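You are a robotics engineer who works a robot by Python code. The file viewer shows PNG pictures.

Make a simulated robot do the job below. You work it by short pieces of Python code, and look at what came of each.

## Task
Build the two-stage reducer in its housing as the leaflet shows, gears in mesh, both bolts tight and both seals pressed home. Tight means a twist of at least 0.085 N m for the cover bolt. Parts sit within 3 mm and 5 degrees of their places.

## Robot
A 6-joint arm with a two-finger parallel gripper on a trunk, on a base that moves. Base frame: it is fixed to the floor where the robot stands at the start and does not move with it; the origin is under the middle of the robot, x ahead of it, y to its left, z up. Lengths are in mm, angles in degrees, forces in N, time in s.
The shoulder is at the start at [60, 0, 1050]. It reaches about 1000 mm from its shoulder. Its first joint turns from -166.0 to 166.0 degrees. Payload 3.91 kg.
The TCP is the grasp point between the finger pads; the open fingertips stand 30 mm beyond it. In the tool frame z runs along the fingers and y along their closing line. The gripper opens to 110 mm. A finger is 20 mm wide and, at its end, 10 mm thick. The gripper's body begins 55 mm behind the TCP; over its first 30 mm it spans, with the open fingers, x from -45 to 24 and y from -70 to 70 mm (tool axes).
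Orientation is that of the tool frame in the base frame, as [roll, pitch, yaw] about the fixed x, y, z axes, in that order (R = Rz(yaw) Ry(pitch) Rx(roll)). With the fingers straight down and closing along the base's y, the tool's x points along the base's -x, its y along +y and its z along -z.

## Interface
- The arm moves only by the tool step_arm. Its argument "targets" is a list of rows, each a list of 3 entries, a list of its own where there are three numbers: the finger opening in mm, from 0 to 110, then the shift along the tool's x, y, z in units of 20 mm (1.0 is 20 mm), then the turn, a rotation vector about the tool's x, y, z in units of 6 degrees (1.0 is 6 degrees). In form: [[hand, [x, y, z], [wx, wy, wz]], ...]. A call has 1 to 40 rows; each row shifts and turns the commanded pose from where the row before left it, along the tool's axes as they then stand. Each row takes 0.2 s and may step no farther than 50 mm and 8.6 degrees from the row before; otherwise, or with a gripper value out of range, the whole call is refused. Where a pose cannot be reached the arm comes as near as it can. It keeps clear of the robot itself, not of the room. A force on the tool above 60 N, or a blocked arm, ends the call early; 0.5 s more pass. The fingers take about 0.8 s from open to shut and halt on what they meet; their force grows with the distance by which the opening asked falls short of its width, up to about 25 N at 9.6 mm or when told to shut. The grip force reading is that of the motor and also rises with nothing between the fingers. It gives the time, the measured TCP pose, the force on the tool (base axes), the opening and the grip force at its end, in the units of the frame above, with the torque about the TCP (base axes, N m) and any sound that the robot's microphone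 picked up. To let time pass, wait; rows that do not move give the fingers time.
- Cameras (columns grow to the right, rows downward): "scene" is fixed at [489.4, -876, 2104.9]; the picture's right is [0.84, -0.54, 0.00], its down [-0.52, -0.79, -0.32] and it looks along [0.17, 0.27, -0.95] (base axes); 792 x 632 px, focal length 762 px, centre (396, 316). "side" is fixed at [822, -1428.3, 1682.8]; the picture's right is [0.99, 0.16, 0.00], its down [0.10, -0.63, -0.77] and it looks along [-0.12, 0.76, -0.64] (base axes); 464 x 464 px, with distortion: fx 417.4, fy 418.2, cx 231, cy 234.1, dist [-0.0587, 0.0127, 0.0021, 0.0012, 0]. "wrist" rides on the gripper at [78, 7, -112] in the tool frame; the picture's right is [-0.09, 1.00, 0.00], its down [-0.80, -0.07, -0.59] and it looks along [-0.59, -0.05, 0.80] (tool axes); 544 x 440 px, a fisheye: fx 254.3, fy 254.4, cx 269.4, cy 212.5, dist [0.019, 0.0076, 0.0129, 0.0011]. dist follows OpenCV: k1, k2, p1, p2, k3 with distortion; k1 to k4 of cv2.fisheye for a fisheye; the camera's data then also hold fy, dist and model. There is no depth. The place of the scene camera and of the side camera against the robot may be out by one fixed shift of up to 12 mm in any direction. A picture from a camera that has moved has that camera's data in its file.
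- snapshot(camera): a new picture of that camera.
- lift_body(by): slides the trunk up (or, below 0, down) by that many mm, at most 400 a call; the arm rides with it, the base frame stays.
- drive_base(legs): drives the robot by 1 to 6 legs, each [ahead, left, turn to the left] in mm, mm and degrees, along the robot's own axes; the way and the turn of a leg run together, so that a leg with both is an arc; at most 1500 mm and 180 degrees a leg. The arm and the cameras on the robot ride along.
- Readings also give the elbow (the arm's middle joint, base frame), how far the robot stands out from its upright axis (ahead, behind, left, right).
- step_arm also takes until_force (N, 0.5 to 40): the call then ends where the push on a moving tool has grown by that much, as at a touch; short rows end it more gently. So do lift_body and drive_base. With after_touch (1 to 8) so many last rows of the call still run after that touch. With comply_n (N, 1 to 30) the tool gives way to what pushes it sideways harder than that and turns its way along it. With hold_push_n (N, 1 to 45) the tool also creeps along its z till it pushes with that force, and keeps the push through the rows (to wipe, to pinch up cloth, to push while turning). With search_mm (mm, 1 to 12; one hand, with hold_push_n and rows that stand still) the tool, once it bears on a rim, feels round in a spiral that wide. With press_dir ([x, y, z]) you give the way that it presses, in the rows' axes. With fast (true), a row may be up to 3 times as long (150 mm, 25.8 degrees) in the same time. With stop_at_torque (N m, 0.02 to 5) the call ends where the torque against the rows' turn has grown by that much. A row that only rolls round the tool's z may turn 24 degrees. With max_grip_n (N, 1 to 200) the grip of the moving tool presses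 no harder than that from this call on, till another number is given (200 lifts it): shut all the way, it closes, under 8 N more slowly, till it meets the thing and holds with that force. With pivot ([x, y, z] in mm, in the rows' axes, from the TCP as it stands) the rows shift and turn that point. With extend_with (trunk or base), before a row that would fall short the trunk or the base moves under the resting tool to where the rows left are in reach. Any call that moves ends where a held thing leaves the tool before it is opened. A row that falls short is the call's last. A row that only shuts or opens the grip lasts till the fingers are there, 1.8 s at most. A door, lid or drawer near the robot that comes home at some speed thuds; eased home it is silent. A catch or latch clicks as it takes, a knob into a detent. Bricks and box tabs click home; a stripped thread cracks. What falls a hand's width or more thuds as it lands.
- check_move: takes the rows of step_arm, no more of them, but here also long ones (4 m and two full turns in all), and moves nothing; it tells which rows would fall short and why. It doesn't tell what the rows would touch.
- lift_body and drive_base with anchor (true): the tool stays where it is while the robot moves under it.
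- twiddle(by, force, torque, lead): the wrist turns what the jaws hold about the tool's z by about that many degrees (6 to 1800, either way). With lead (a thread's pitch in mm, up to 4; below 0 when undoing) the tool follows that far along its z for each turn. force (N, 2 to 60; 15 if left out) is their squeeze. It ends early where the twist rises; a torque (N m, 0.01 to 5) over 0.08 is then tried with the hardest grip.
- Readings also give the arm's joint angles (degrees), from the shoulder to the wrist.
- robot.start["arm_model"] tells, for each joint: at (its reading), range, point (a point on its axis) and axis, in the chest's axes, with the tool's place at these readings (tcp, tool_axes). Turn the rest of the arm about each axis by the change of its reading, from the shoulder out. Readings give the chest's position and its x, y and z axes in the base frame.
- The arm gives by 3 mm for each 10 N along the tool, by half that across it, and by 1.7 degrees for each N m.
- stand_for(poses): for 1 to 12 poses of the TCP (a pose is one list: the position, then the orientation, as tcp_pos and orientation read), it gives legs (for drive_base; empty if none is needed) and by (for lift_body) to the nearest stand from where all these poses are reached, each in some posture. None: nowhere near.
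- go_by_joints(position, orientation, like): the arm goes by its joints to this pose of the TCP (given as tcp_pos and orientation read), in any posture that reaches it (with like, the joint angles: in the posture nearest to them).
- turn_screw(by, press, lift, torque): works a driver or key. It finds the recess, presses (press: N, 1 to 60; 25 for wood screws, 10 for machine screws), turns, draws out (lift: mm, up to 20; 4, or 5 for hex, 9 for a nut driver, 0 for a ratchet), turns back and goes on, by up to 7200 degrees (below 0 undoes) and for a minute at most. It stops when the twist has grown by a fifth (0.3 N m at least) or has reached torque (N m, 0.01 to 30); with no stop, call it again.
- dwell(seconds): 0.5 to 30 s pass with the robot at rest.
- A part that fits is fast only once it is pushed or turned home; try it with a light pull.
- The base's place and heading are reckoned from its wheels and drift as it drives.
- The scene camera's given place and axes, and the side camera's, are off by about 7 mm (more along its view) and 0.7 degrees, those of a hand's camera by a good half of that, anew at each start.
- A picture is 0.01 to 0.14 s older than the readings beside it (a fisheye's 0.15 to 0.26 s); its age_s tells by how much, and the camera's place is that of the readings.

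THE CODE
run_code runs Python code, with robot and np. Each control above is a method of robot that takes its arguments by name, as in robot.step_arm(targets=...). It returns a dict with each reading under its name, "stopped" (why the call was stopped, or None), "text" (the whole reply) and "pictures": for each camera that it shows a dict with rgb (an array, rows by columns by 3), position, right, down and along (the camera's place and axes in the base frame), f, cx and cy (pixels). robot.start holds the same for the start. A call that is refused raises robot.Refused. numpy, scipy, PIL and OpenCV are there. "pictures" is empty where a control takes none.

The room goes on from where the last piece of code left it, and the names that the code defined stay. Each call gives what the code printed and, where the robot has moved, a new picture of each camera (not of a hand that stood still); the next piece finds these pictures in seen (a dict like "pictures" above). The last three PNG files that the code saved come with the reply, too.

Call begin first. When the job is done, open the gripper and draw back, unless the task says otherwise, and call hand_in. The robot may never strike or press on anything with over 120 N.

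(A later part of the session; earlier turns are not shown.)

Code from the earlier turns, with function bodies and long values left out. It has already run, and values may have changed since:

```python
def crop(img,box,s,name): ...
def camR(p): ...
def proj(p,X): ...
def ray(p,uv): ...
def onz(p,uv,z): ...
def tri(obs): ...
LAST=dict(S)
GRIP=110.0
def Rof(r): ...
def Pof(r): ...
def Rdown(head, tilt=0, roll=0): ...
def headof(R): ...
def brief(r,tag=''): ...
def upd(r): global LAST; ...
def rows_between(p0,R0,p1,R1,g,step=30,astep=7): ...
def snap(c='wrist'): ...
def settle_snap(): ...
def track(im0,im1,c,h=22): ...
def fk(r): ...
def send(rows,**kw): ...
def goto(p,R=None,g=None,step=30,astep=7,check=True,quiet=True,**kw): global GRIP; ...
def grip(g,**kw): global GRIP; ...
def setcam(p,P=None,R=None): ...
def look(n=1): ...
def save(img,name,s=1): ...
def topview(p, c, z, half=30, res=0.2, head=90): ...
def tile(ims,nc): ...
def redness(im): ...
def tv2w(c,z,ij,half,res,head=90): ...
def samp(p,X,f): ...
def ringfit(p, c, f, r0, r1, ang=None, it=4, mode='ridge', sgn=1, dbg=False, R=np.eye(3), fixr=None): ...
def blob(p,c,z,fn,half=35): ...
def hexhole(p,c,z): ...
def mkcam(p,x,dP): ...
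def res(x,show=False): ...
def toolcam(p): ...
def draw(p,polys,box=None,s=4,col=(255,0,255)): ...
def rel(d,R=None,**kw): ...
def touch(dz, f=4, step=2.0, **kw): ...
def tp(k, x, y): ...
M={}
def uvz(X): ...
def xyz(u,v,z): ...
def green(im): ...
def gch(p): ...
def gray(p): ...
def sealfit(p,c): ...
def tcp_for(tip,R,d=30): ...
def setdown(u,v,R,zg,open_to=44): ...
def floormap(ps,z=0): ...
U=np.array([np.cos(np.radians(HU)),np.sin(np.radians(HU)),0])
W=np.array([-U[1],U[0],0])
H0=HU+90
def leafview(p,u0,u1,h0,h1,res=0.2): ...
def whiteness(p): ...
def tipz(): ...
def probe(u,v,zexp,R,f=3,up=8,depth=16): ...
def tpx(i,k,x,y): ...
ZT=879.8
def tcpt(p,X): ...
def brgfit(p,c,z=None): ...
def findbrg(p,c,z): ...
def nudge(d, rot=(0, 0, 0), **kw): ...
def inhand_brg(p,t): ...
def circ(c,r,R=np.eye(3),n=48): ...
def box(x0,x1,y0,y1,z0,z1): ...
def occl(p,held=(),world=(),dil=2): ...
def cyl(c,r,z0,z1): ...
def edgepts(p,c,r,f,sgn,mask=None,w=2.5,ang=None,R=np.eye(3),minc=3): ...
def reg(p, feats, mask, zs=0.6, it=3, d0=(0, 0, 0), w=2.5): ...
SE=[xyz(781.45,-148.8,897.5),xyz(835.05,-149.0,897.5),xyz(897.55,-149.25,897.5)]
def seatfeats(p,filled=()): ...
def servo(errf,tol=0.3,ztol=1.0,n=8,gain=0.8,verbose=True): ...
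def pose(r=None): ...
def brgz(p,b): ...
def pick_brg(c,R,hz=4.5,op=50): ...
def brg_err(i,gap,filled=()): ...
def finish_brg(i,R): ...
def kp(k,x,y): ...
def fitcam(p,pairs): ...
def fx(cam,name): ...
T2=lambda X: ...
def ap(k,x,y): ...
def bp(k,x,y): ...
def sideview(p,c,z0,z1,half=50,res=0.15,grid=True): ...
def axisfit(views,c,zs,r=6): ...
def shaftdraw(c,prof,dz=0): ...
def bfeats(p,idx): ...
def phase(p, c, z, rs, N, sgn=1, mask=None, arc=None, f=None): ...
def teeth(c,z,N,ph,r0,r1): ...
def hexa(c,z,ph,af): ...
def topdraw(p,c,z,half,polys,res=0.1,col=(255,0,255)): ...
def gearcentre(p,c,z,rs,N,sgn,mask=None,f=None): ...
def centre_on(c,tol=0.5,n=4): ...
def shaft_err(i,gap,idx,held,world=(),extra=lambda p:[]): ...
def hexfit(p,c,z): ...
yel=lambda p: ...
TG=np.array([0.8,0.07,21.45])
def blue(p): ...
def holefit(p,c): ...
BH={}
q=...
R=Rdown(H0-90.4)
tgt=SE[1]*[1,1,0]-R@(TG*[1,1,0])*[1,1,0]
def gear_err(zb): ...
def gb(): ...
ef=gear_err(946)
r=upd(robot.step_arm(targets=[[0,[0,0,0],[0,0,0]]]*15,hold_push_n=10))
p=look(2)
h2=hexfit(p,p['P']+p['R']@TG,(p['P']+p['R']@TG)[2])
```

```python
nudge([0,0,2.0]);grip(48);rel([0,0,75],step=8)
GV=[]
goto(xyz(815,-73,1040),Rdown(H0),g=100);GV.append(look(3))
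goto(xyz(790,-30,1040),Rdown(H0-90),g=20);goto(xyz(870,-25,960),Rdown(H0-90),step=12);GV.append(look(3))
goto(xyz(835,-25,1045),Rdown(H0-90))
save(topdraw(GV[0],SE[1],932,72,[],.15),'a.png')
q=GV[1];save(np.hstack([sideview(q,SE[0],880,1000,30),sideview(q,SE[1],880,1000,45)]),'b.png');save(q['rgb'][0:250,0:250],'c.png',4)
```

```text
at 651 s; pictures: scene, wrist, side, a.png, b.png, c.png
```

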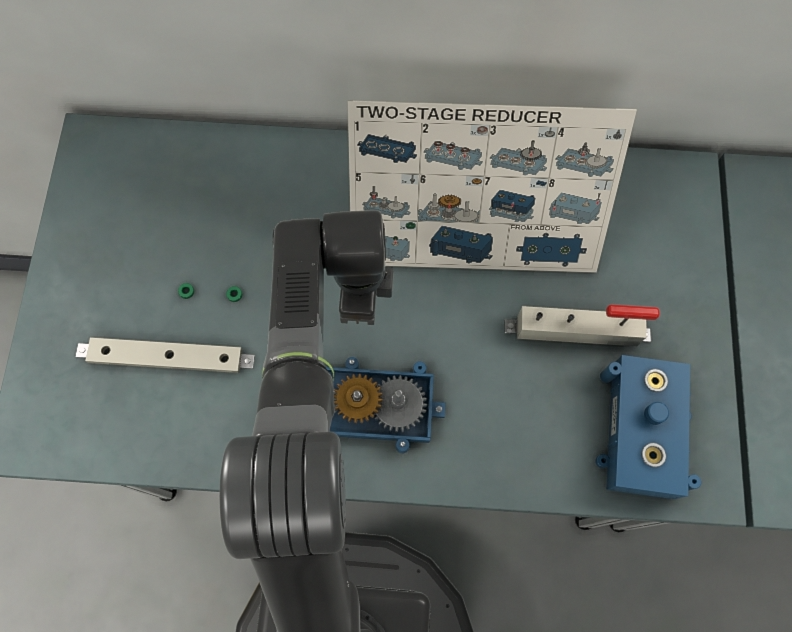

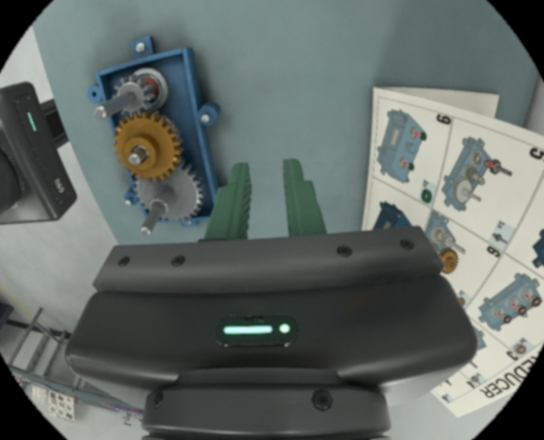

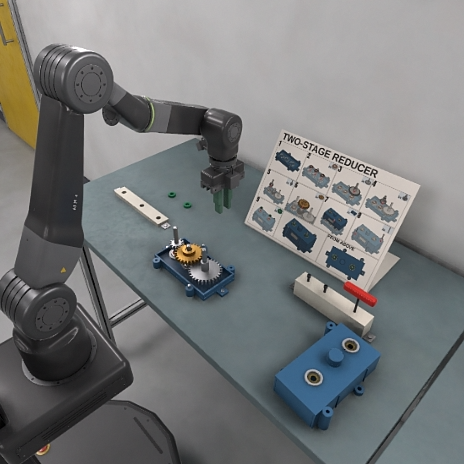

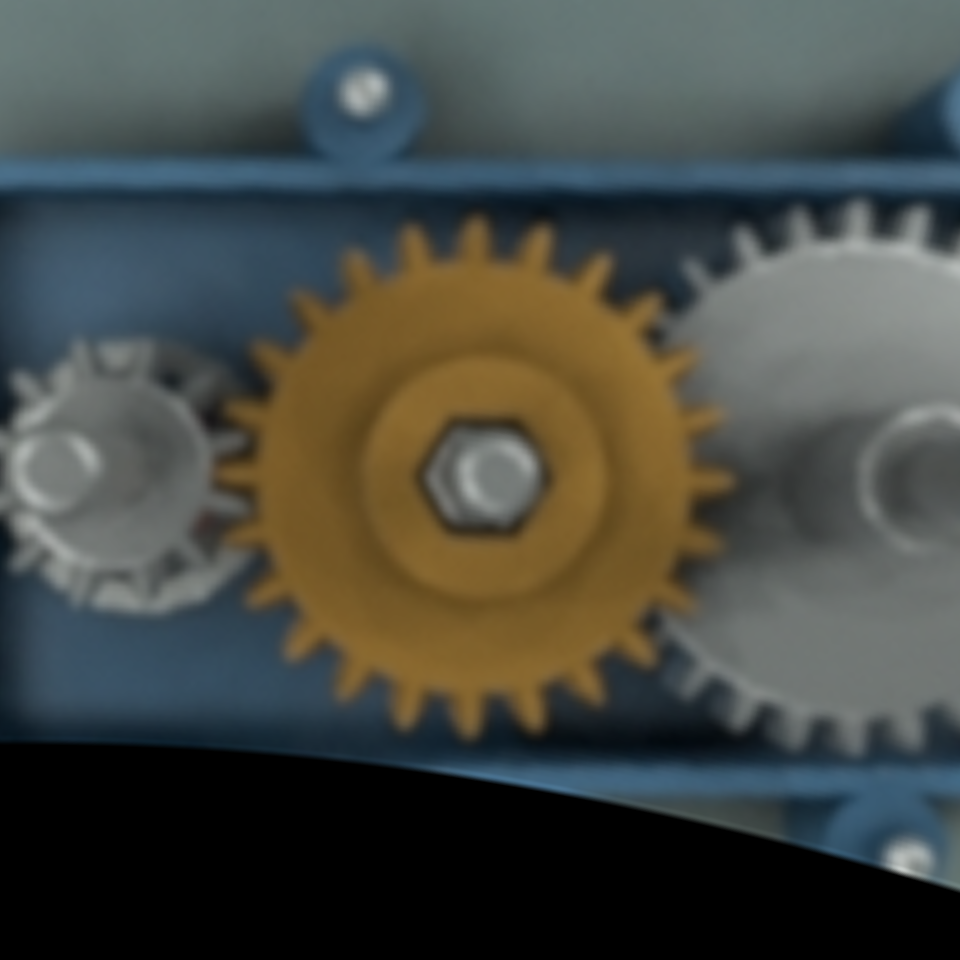

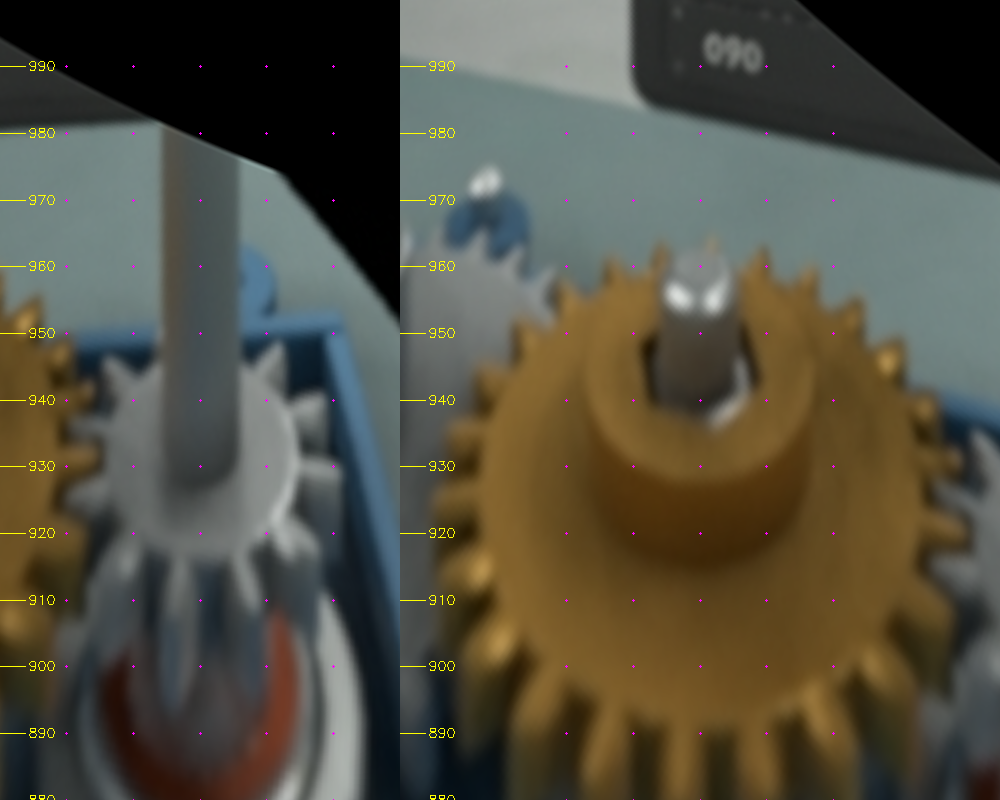

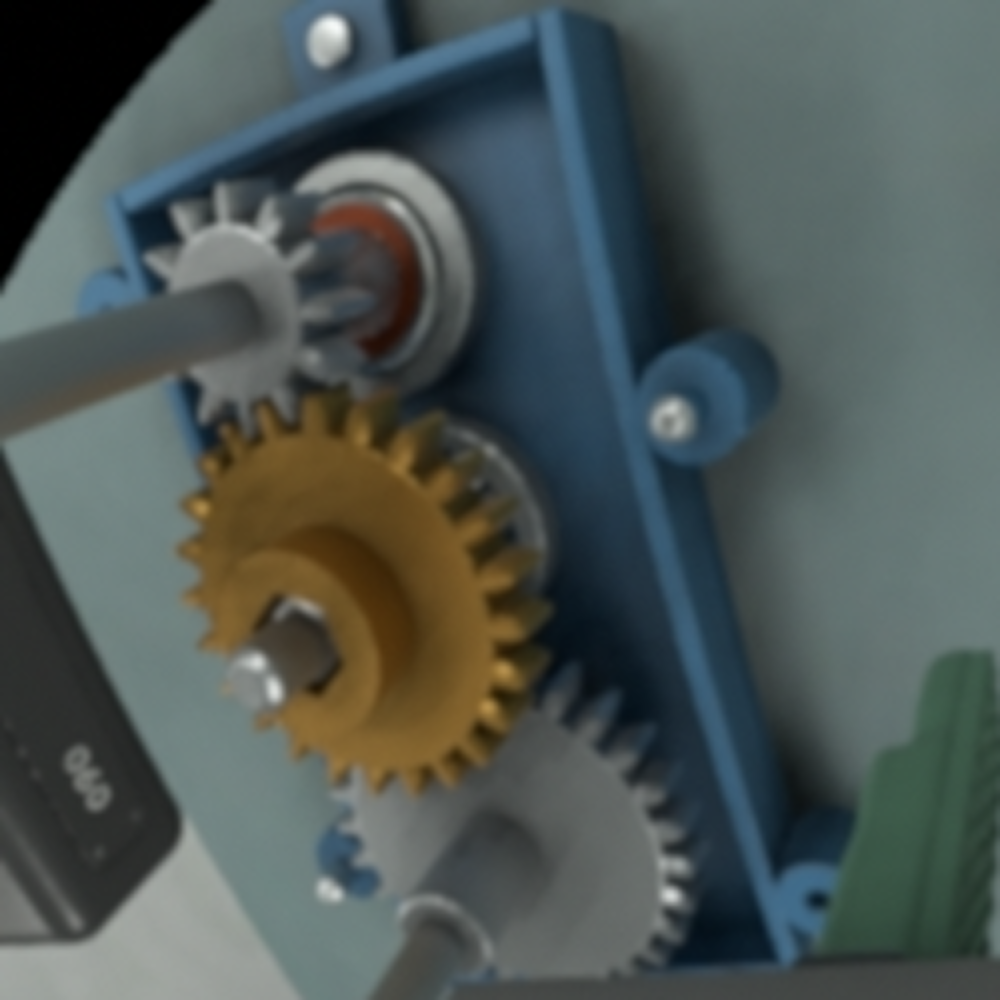

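```python
goto(xyz(1000,-100,1060),Rdown(H0-70));CV=[]
for u,v,z,h in ((1294,-148,1020,H0-94),(1340,-148,1030,H0-94),(1294,-120,1030,H0),(1294,-160,1030,H0-180),(1240,-148,1000,H0-94)):
    if len(CV)==3: goto(xyz(1294,-140,1030),Rdown(H0-90))
    goto(xyz(u,v,z),Rdown(h),g=56);CV.append(look(2))
def cring(p,c): return ringfit(p,c,blue(p)*0+p['rgb'][...,0],15.3,20,mode='edge',sgn=-1)
for n in('covA','covB'):
    ob=[]
    for q in CV:
        uv=proj(q,M[n])[0].astype(int)
        if uv[1]<20 or uv[1]>400 or occl(q,dil=24)[uv[1],uv[0]]: continue
        h=cring(q,M[n]);print(uvz(h[0]),h[1:]);ob.append((q,proj(q,h[0])[0]))
    t=tri(ob);M[n]=t[0];print(n,uvz(t[0]),len(ob),np.std(t[1]))
d=M['covB']-M['covA'];print(np.linalg.norm(d),np.degrees(np.arctan2(d@W,d@U)))
save(tile([q['rgb'][0:250,60:480] for q in CV[:4]],2),'a.png',2.2)
```

```text
[1299.8   -91.44  937.87] (np.float64(17.86763632604975), 0.08671997155692956)
[1298.65  -91.17  937.87] (np.float64(17.996937846874733), 0.0833377593729665)
[1299.13  -92.33  937.87] (np.float64(17.89410601238401), 0.056518310932821336)
covA [1299.01  -92.22  940.35] 3 0.23804761428476168
[1291.07 -208.82  937.09] (np.float64(18.119867296343592), 0.06535226928737181)
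[1289.69 -208.29  937.09] (np.float64(18.052846780729247), 0.04870531068665507)
[1290.24 -209.52  937.09] (np.float64(18.12088972432938), 0.0793651288474706)
covB [1290.25 -207.99  939.76] 3 0.34359213546813844
116.10988827113775 -94.3266607344508
at 672 s; pictures: scene, wrist, side, a.png
```

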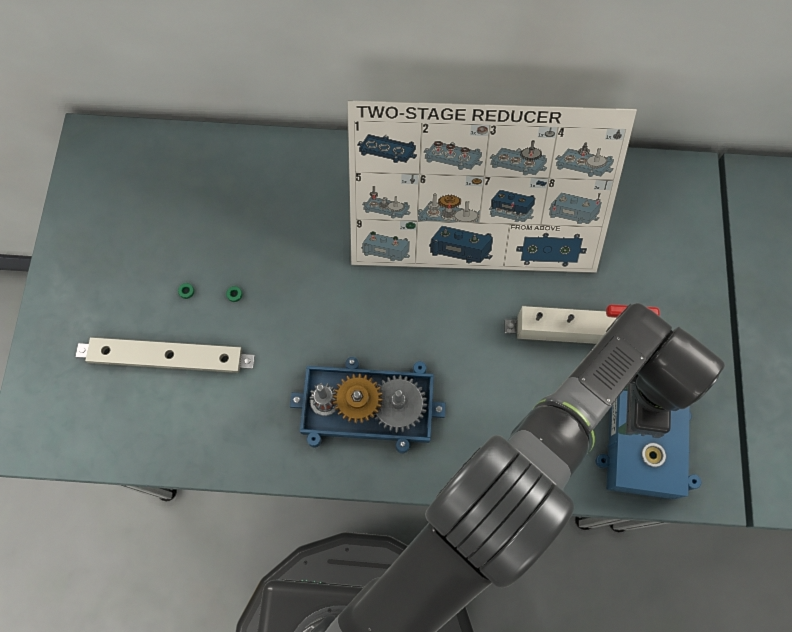

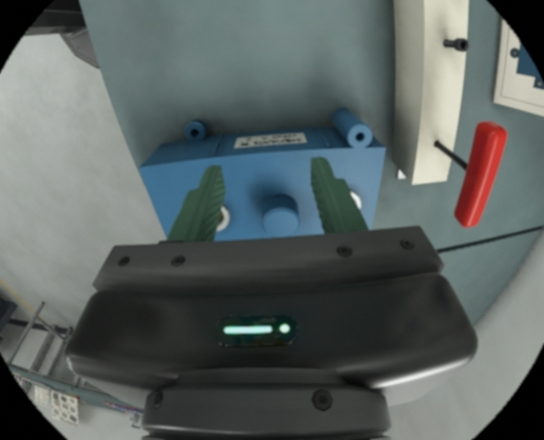

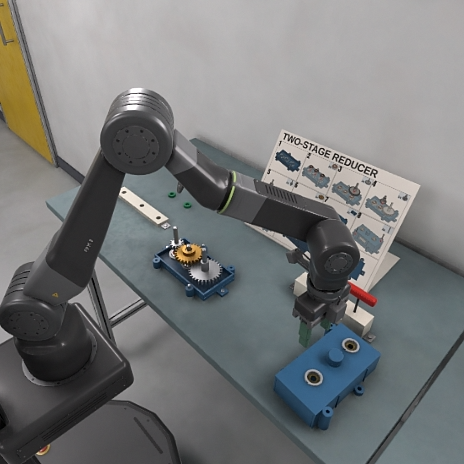

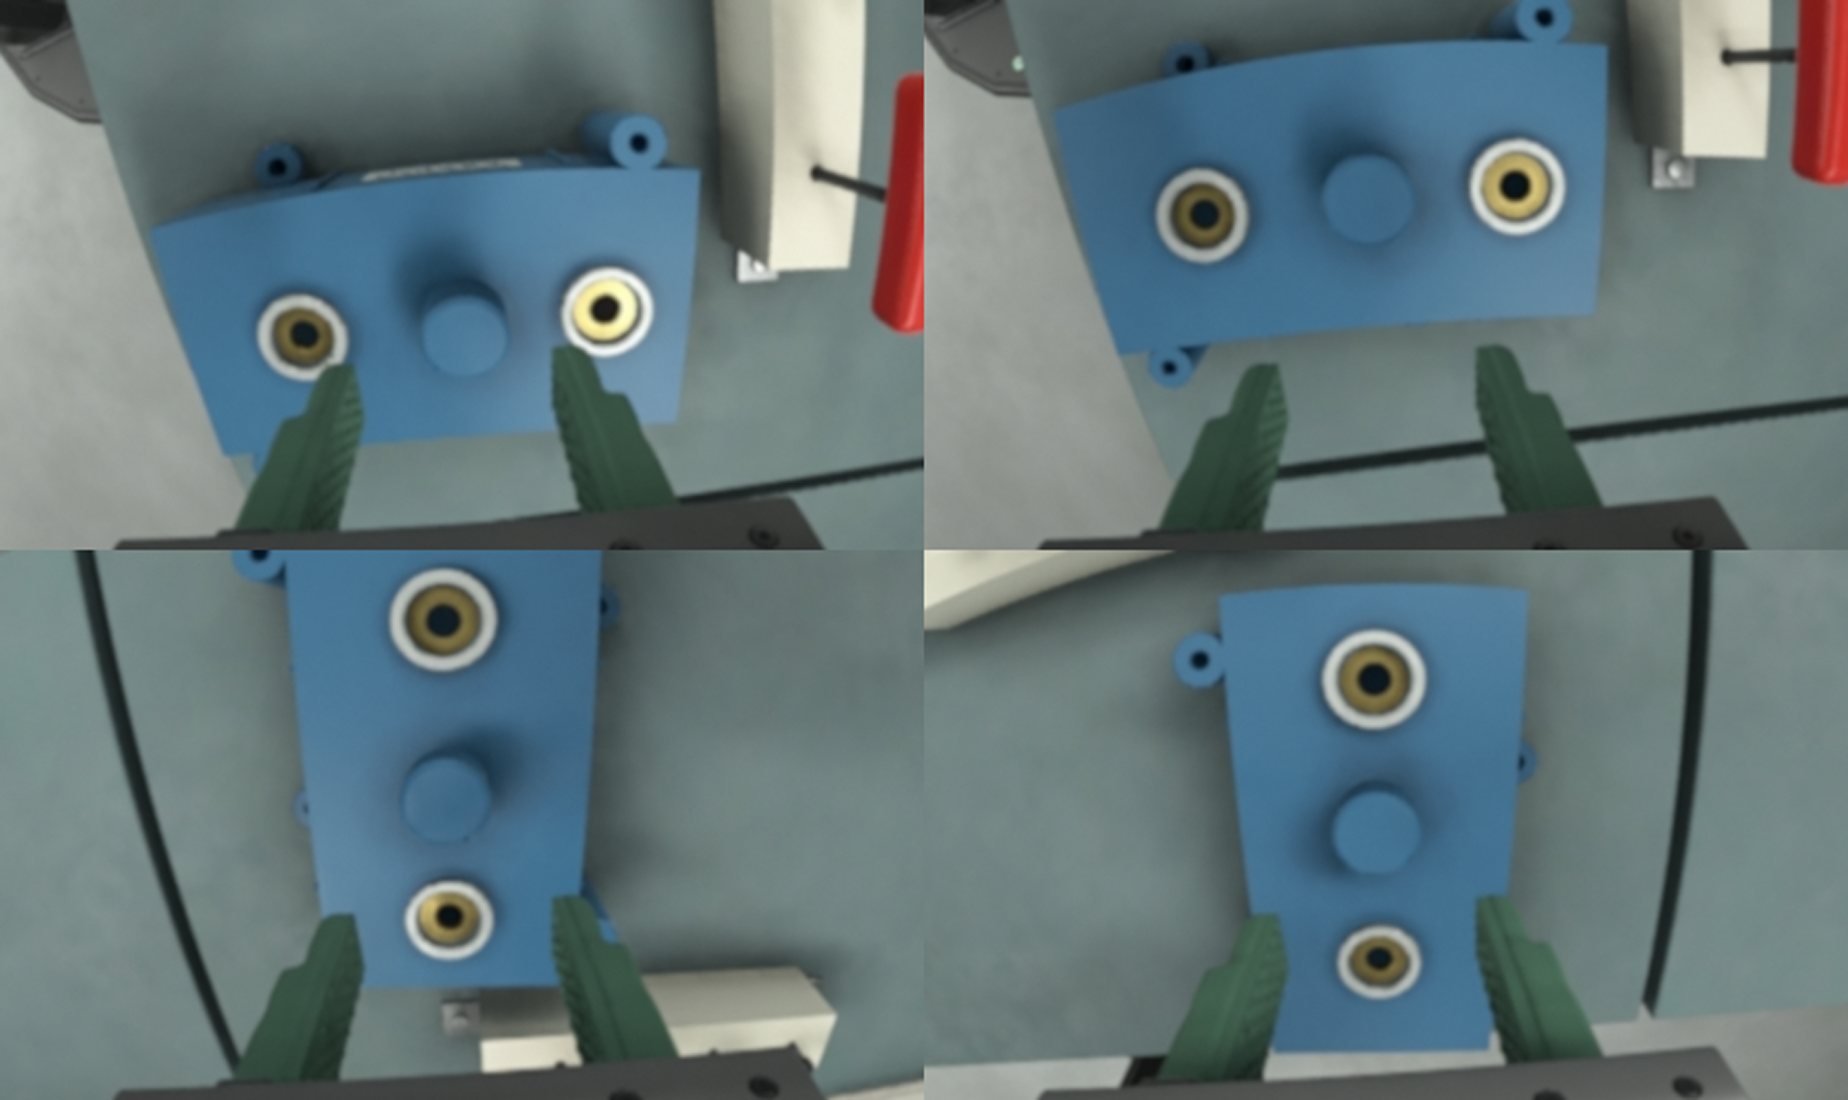

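```python
def cp(k,x,y): return CV[k],((x+.5)/2.2-.5-420*(k%2)+60,(y+.5)/2.2-.5-250*(k//2))
for n,ob in {'cvFL':[cp(0,700,169),cp(1,1608,45),cp(3,1219,595),(CV[4],(385,147))],'cvBL':[cp(0,676,422),cp(1,1593,314),cp(3,1529,590)],'cvFR':[cp(0,150,230),cp(1,1055,112),(CV[4],(139.5,167))],
 'knob':[cp(0,464,335),cp(1,1367,198),cp(2,445,800),cp(3,1376,833),(CV[4],(280.5,222))],'cbolt':[cp(0,639,143),cp(1,1544,17),cp(3,1200,660),(CV[4],(360,136.5))],'cdow':[cp(0,278,167),cp(1,1186,64),cp(2,603,607),(CV[4],(195.5,133))],
 'holeA':[cp(0,605,309),cp(1,1515,186),cp(2,451,916),cp(3,1374,679)]}.items():
    t=tri(ob);M[n]=t[0];print(n,uvz(M[n]),round(np.std(t[1]),2))
ZR=939.8;M['covA'][2]=M['covB'][2]=ZR
kn=M['covA']+(M['covB']-M['covA'])*53.6/116.1;print(uvz(kn))
R=Rdown(H0-94.3)
goto([kn[0],kn[1],1000],R,g=43);goto([kn[0],kn[1],975],R,step=5,until_force=4);brief(LAST)
def covfeats(p,A,B): f=p['rgb'][...,0].astype(np.float32);return [(A,17.75,f,-1),(B,17.75,f,-1)]
p=look(2);d=reg(p,covfeats(p,M['covA'],M['covB']),occl(p),w=2);print(d,tcpt(p,kn+d[0]))
save(draw(p,[circ(M[n]+d[0],17.75) for n in('covA','covB')]+[circ(kn*[1,1,0]+[0,0,M['knob'][2]],15)],(110,70,430,245),4),'a.png')
```

```text
cvFL [1247.97  -52.44  933.28] 0.63
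cvBL [1355.64  -61.07  933.98] 0.55
cvFR [1233.54 -259.01  929.61] 0.16
knob [1294.71 -145.62  951.98] 0.39
cbolt [1237.28  -74.82  932.97] 0.51
cdow [1226.04 -212.95  893.66] 1.05
holeA [1298.77  -91.83  934.97] 0.56
[1294.97 -145.67  939.8 ]
 t 674.1 p [963.2, -878.2, 974.1] head -40.5 zax [0.1 0.1] F [-0.4, 0.4, 0.1] T [-0.01, -0.01, 0.02] w 43.5 g 0.1   
(array([-0.24,  0.46, -0.23]), 109, 0.09102941224551131) [ 0.7   0.08 34.6 ]
at 675 s; pictures: scene, wrist, side, a.png
```

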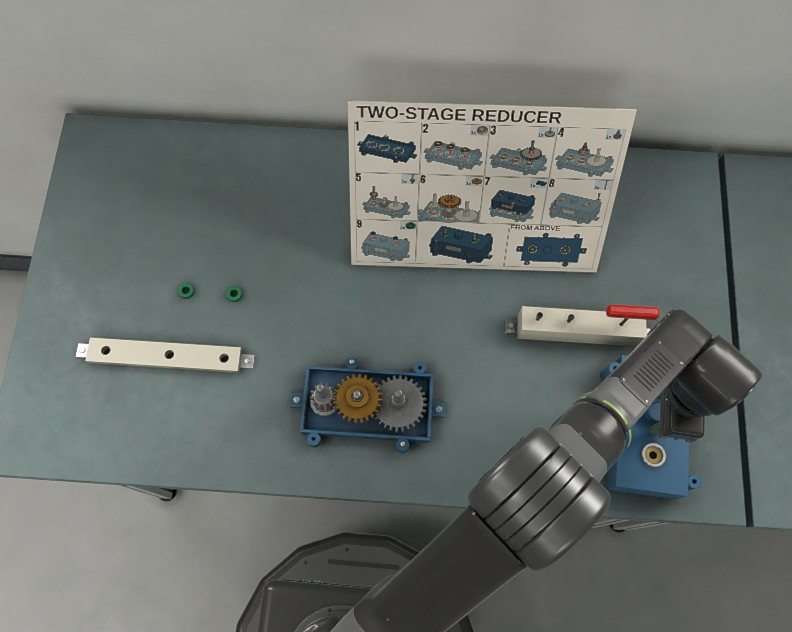

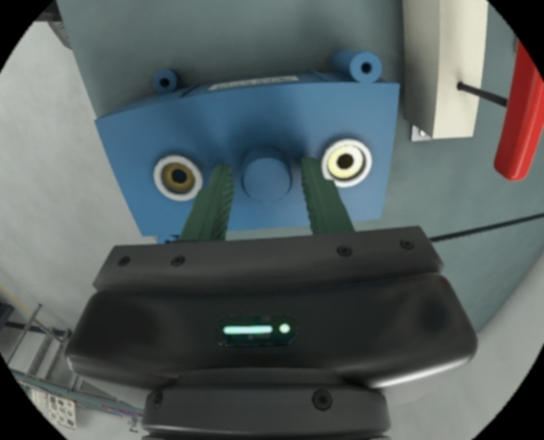

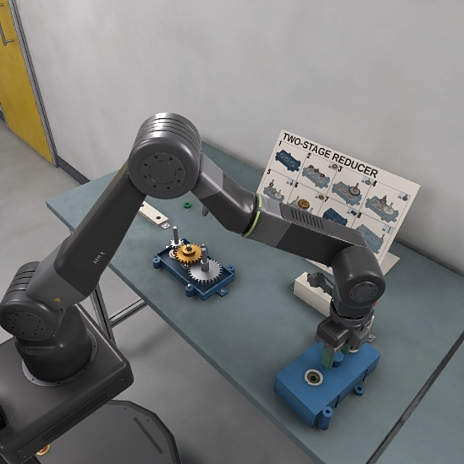

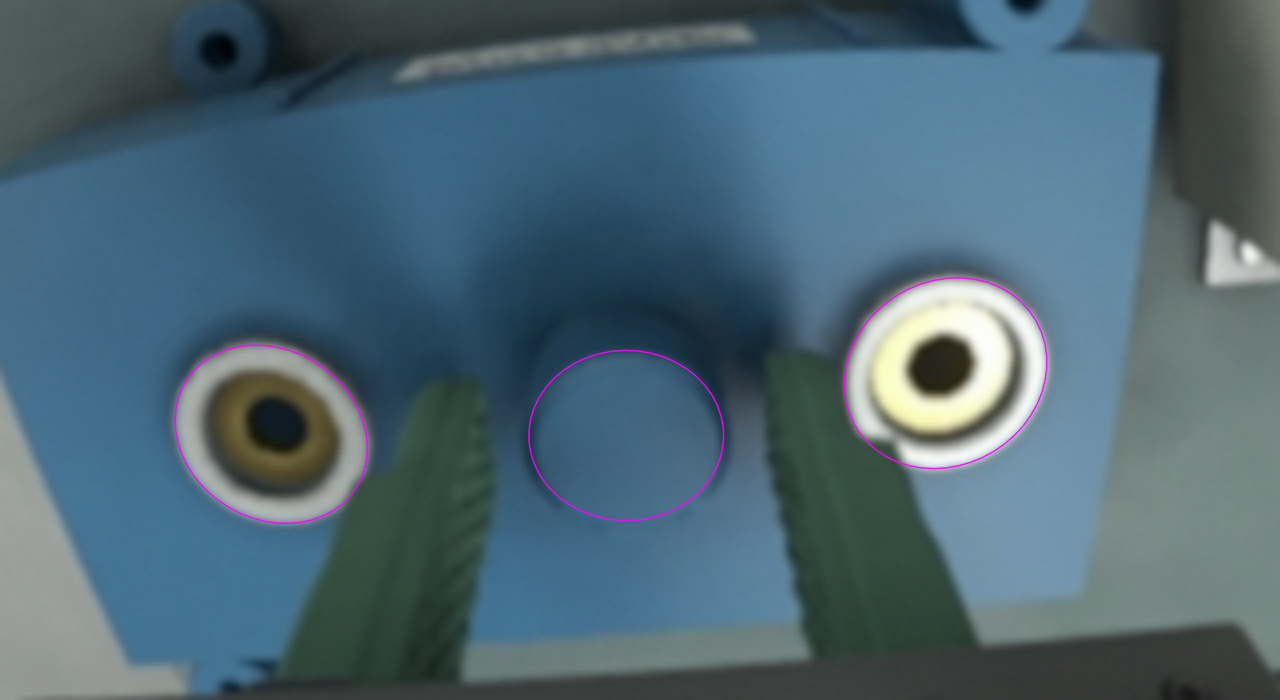

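```python
nudge(p['R']@np.array([0.5,0,0]))
r=touch(14,3,1.0);print(r['stopped'],tipz());ZCT=tipz()
nudge([0,0,1.2]);p=look(2);d=reg(p,covfeats(p,M['covA'],M['covB']),occl(p),w=2);print(d,tcpt(p,kn+d[0]),tipz())
r=grip(0,max_grip_n=200);brief(r)
def cov_inhand(p,A,B):
    tc=toolcam(p);mk=occl(p);f=p['rgb'][...,0].astype(np.float32);out=[]
    for c in (A,B):
        d=reg(tc,[(c,17.75,f,-1)],mk,w=2,zs=0.05)
        out.append(np.array(c)+d[0])
    return out
pg=look(3);d=reg(pg,covfeats(pg,M['covA'],M['covB']),occl(pg),w=2)[0];TA,TBc=cov_inhand(pg,tcpt(pg,M['covA']+d),tcpt(pg,M['covB']+d));ZG=pg['P'][2];print(TA,TBc,ZG)
r=send([[GRIP,[0,0,-.075],[0,0,0]]]*10);brief(r)
r=upd(robot.dwell(seconds=1.5));print(r['text'])
p=look(3);print(cov_inhand(p,TA,TBc))
for nm,c in (('bolt',(366,66)),('dow',(167,80)),('cornerFL',(400,83)),('cornerFR',(96,121))):
    pass
save(np.vstack([q['rgb'][45:245,70:430] for q in(pg,p)]),'a.png',3.5)
```

```text
stopped in row 12: the force on the tool changed by as much as was asked; the commanded pose now lies on the row's line, as far along as the tool got 935.1387787665128
(array([-0.47,  0.61, -0.55]), 105, 0.08280782008873544) [ 0.84  0.16 26.53] 935.7736547522412
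 t 680.0 p [962.4, -878.8, 965.6] head -40.6 zax [ 0.2 -0.1] F [0.4, -0.9, -0.3] T [0.0, -0.04, 0.02] w 32.0 g 25.2   
[ 0.26 53.65 26.54] [  0.04 -62.37  26.13] 966.2859438858665
 t 683.0 p [961.9, -879.5, 980.0] head -40.6 zax [ 0.  -0.1] F [-0.1, -1.1, -8.8] T [0.07, -0.1, -0.02] w 32.0 g 25.0   
time: 684.5
tcp_pos: [961.9, -879.6, 979.8]
orientation: [-179.9, 0.1, 139.4]
ft_force: [0.8, -1.5, -9.0]
mean force: [-0.04, -0.15, -8.97]
torque: [0.08, -0.08, 0.01]
grip_width: 32.0
grasp_force: 25.6
joint angles: [42.2, 48.0, 0.0, 65.1, -0.2, 66.7, 51.4]
elbow: [639.9, -873.5, 1376.6]
trunk travel left (down, up): [-465.0, 75.0]
robot x, y, heading: [322.2, -973.6, 52.9]
stands out: [560.0, 280.0, 280.0, 503.0]
chest position: [326.2, -973.0, 1049.5]
chest axes: [[0.6033, 0.7975, -0.0015], [-0.7975, 0.6033, 0.002], [0.0025, 0.0, 1.0]]
[array([ 0.16, 53.72, 26.55]), array([  0.13, -62.26,  26.13])]
at 685 s; pictures: scene, wrist, side, a.png
```

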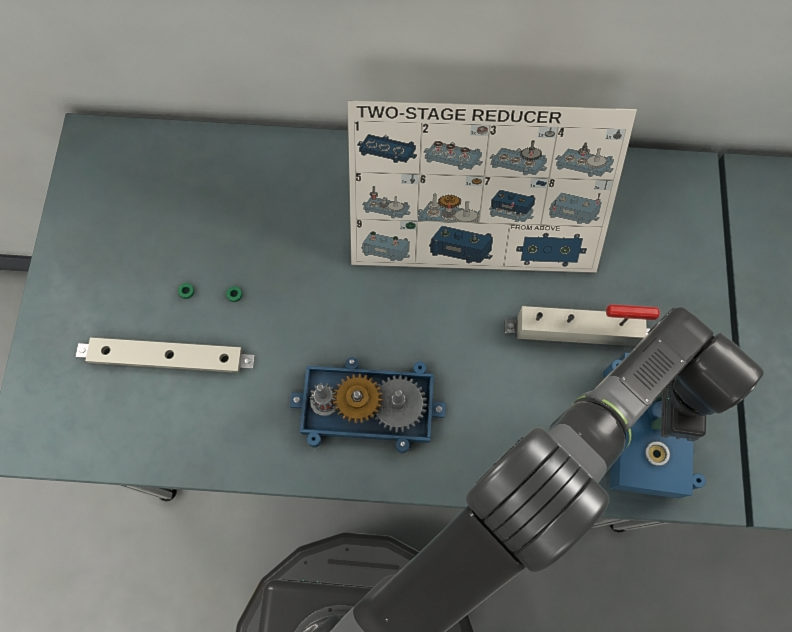

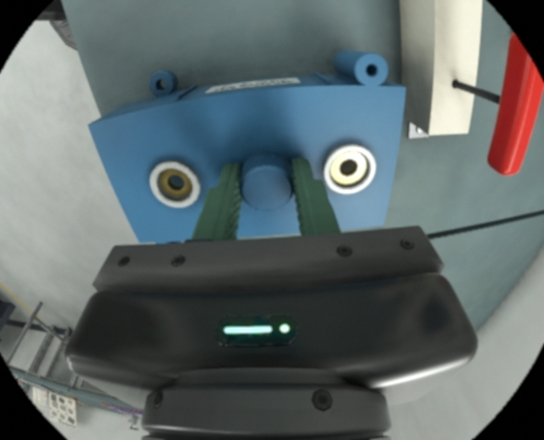

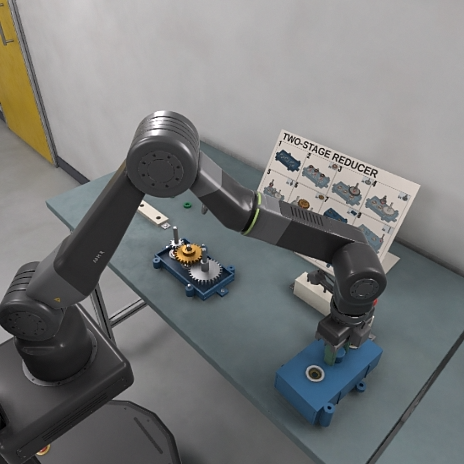

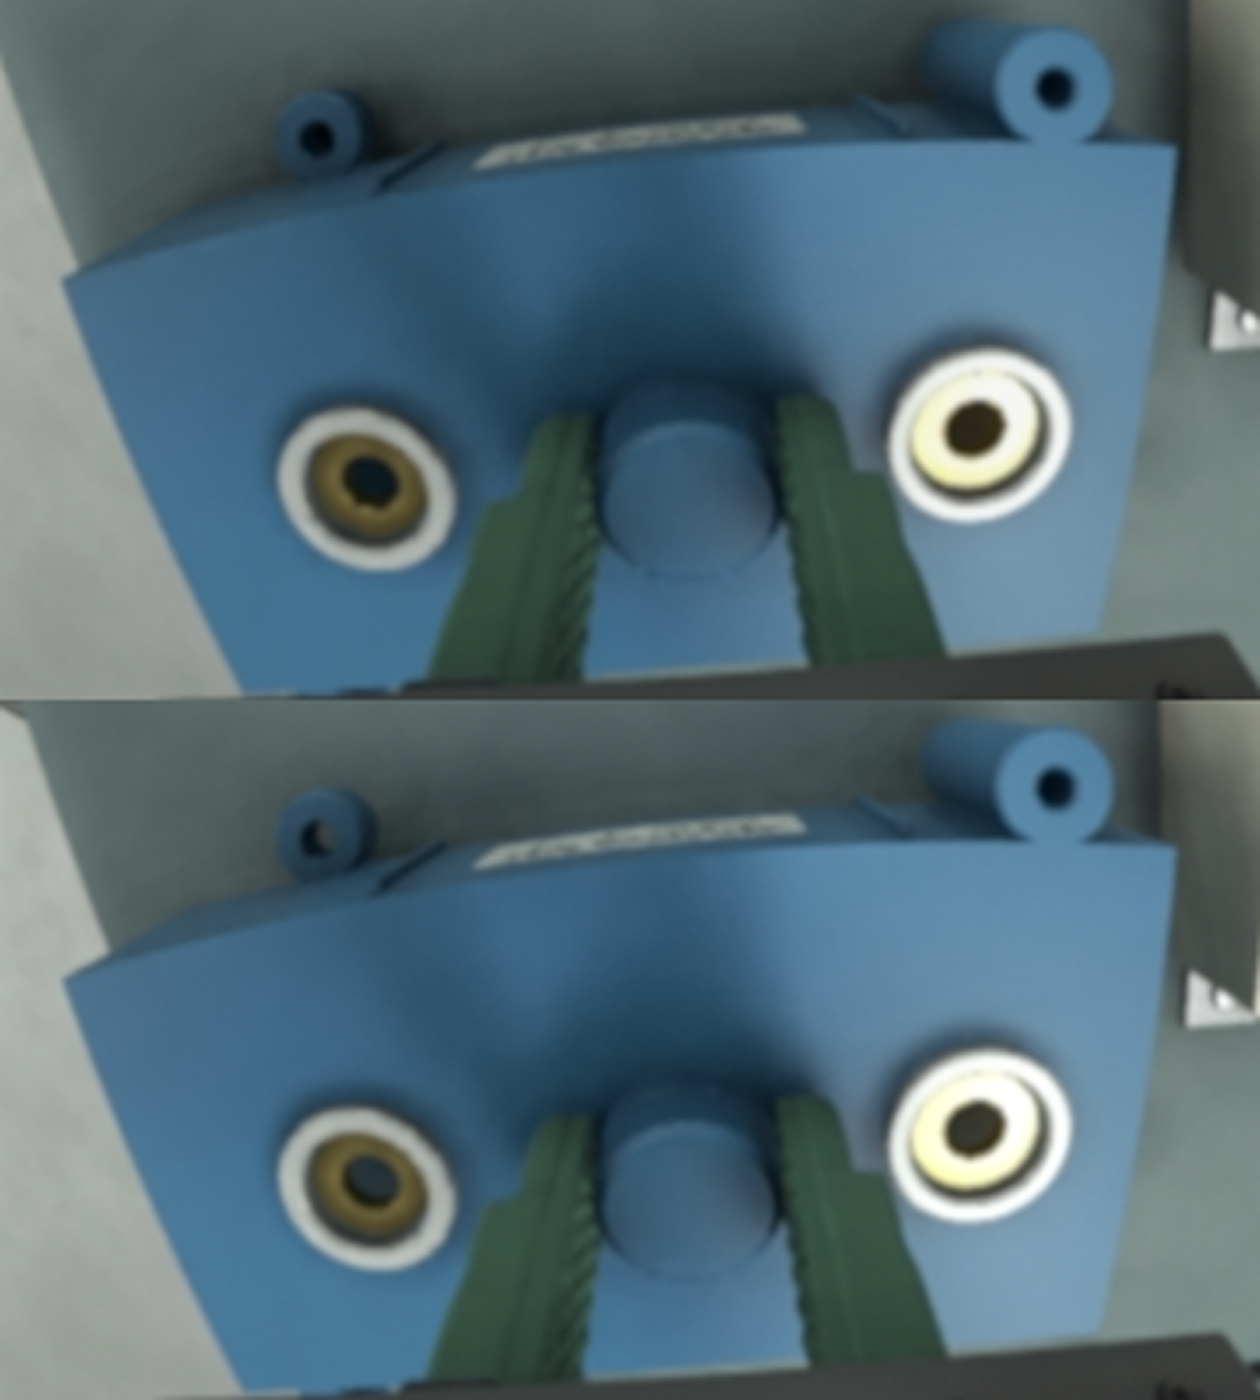

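```python
CB=ZG-ZT
goto(pose()[0]*[1,1,0]+[0,0,1100],step=10);brief(LAST)
goto(xyz(1080,-149,1100),Rdown(H0-45),step=14,astep=3)
ang=np.degrees(np.arctan2((SE[2]-SE[0])@W,(SE[2]-SE[0])@U));R=Rdown(H0+ang)
goto([SE[1][0],SE[1][1],1100],R,step=14,astep=3)
p=look(3);TA,TBc=cov_inhand(p,TA,TBc);print(TA,TBc,ang);brief(LAST)
def cov_err(p):
    A=p['P']+p['R']@(TA+[0,0,10]);B=p['P']+p['R']@(TBc+[0,0,10])
    eA=(SE[0]-A)*[1,1,0];eB=(SE[2]-B)*[1,1,0];yaw=np.degrees(((eB-eA)@W)/116.1)
    return (eA+eB)/2,yaw,(p['P']+p['R']@np.array([0,0,CB]))[2]
print(cov_err(p),holefit(p,BH['boltFL']),BH['boltFL'])
save(draw(p,[circ(BH['boltFL'],3),circ(M['dowF'],3)],(70,25,430,245),3.5),'a.png')
```

```text
t 687.7 p [961.7, -878.5, 1100.2] head -40.6 zax [-0.1 -0.2] F [-0.1, -0.6, -8.5] T [0.1, -0.08, -0.04] w 32.0 g 24.7   
[ 0.36 53.95 26.54] [  0.02 -62.11  26.14] -0.2220755526934735
 t 696.7 p [586.5, -610.7, 1098.8] head 53.9 zax [ 0.  -0.5] F [0.4, -0.5, -9.1] T [0.06, 0.06, 0.0] w 32.0 g 24.9   
(array([ 2.17,  0.05, -0.  ]), np.float64(-0.28027989243758894), np.float64(1011.9075181196001)) (array([ 497.49, -623.44,  904.13]), np.float64(2.4574903108535193), 0.0407146410857695) [ 498.38 -622.94  904.13]
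at 697 s; pictures: scene, wrist, side, a.png
```

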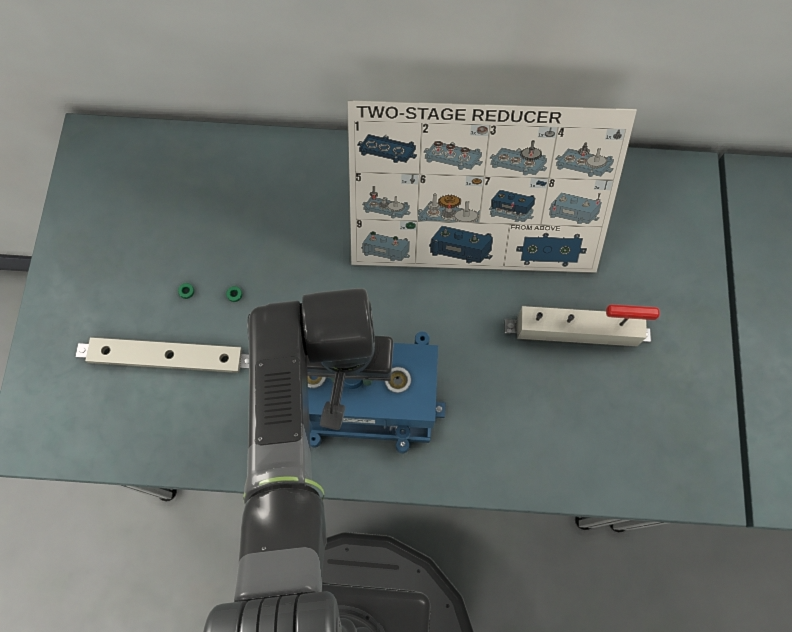

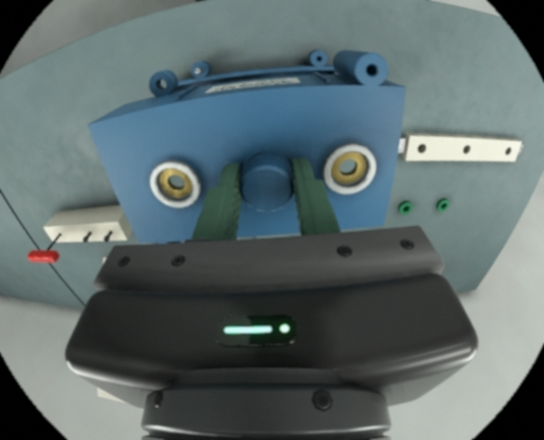

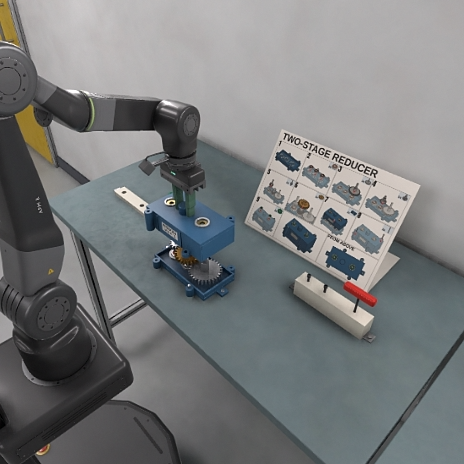

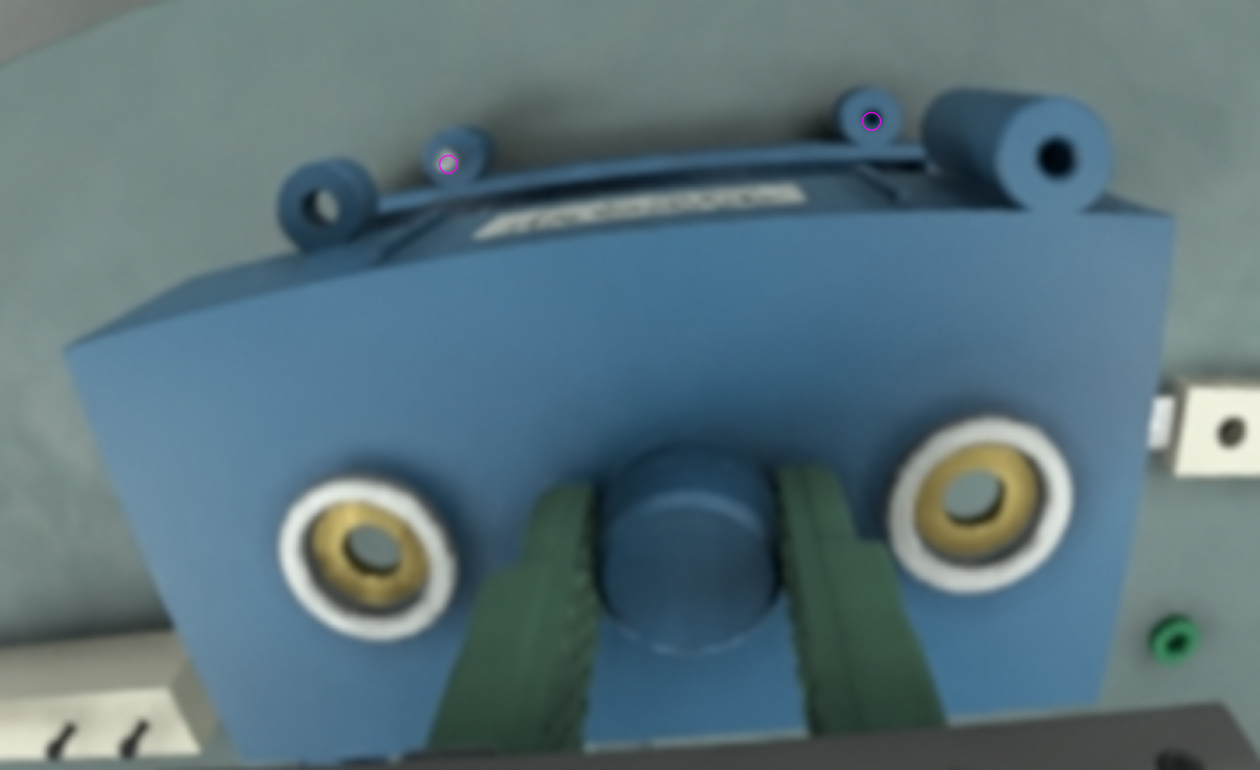

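```python
def cov_step(zb,gain=.7):
    p=look(2);e,yaw,z=cov_err(p);h=holefit(p,BH['boltFL']);d=(h[0]-BH['boltFL']) if h[2]<.1 and 2.2<h[1]<3.2 else np.zeros(3)
    up=p['R']@(pg['R'].T@np.array([0,0,1.]));tl=np.degrees(np.cross(up,[0,0,1.]))
    e=e+0.5*d+[0,0,zb-z];print('  e',uvz(e),'yaw %.2f'%yaw,'tilt',uvz(tl)[:2],'d',uvz(d)[:2],p['r']['ft_force'])
    return p,e,tl+[0,0,yaw]
p,e,rv=cov_step(1012);nudge(e,rv)
r=touch(55,4,4.0);brief(r);assert not r['stopped']
for k in range(8):
    p,e,rv=cov_step(943)
    if np.hypot(*e[:2])<.4 and abs(e[2])<1.2 and np.abs(rv).max()<.25: break
    if k<7: nudge(e*(.9 if k==0 else .55),rv*.7)
print(cov_inhand(p,TA,TBc))
save(draw(p,[circ(BH['boltFL'],3),circ(M['dowF'],3)],(70,25,430,245),3.5),'a.png')
```

```text
e [1.54 0.8  0.07] yaw -0.28 tilt [0.53 0.52] d [-0.38 -1.  ] [0.5, 0.3, -8.7]
 t 701.0 p [589.7, -611.0, 1042.8] head 53.9 zax [-0.   0.5] F [0.1, 1.6, -8.8] T [0.06, 0.14, 0.01] w 32.0 g 25.2   
  e [ -0.05  -1.51 -14.51] yaw -0.22 tilt [-0.17 -0.15] d [-0.43 -0.69] [0.7, 0.0, -8.9]
  e [ 0.75  0.2  -1.47] yaw -0.31 tilt [-0.07 -0.13] d [0. 0.] [-0.1, -0.4, -9.5]
  e [-0.5  -0.06 -0.8 ] yaw 0.17 tilt [-0.12  0.21] d [0. 0.] [-0.5, 0.7, -8.9]
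  e [-0.5  -0.06 -0.8 ] yaw 0.17 tilt [-0.12  0.21] d [0. 0.] [0.3, 0.8, -9.2]
  e [ 0.   -0.54 -0.57] yaw -0.06 tilt [-0.05 -0.21] d [0. 0.] [0.7, 0.3, -7.8]
  e [0.27 0.39 0.3 ] yaw -0.16 tilt [ 0.05 -0.19] d [0. 0.] [0.4, 0.1, -8.1]
  e [-0.9   0.46  0.74] yaw -0.17 tilt [-0.01  0.14] d [0. 0.] [0.9, 0.1, -9.0]
  e [-1.04  0.46  0.2 ] yaw -0.07 tilt [0.09 0.16] d [0. 0.] [-0.1, -0.7, -9.1]
[array([ 0.34, 53.94, 26.54]), array([  0.05, -62.11,  26.14])]
at 708 s; pictures: scene, wrist, side, a.png
```

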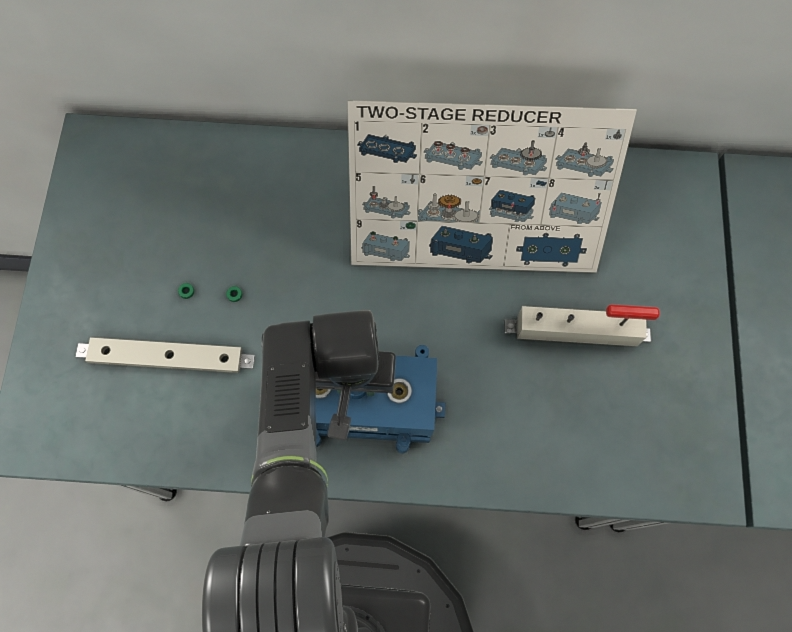

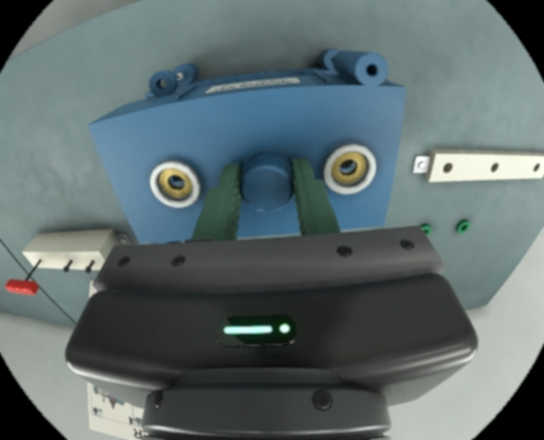

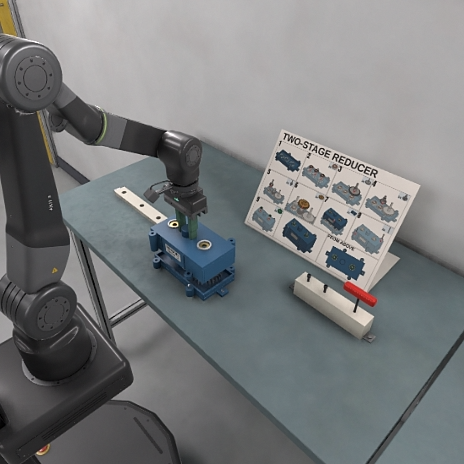

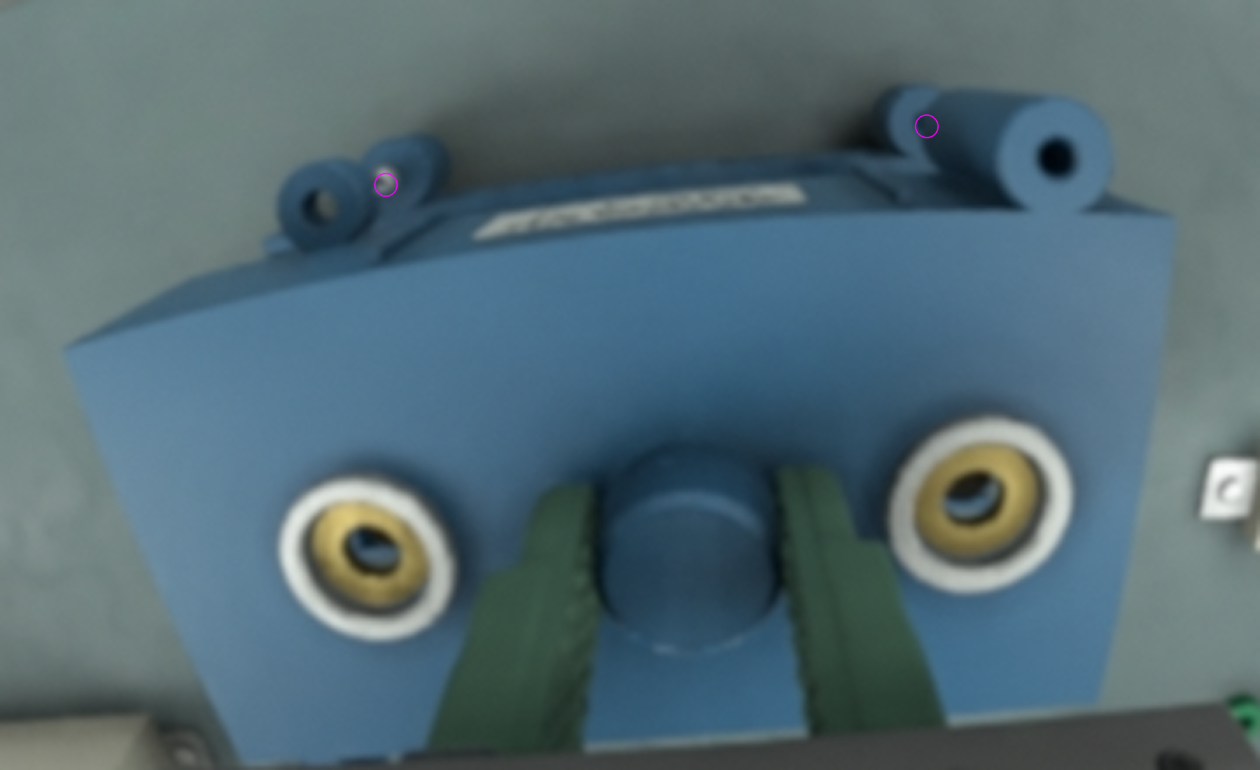

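```python
for k in range(4):
    nudge((e*[1,1,0]+xyz(-.2,-.4,0))*.6);p,e,rv=cov_step(943)
    if np.hypot(*(e+xyz(-.2,-.4,0))[:2])<.5: break
r=touch(16,5,0.7);brief(r);p,e,rv=cov_step(904);print(cov_inhand(p,TA,TBc))
save(p['rgb'][45:245,70:430],'a.png',3.5)
```

```text
e [ 0.07  0.1  -0.52] yaw -0.17 tilt [0.09 0.16] d [-0.12 -1.06] [0.3, 0.5, -9.2]
 t 714.1 p [588.7, -612.5, 1014.1] head 53.5 zax [-0.   0.3] F [0.0, -1.8, -8.3] T [0.05, 0.07, -0.06] w 32.0 g 25.7   
  e [  0.08   0.9  -23.  ] yaw 0.04 tilt [0.21 0.01] d [0. 0.] [0.4, -0.4, -9.2]
[array([ 0.33, 53.94, 26.54]), array([  0.05, -62.11,  26.14])]
at 715 s; pictures: scene, wrist, side, a.png
```

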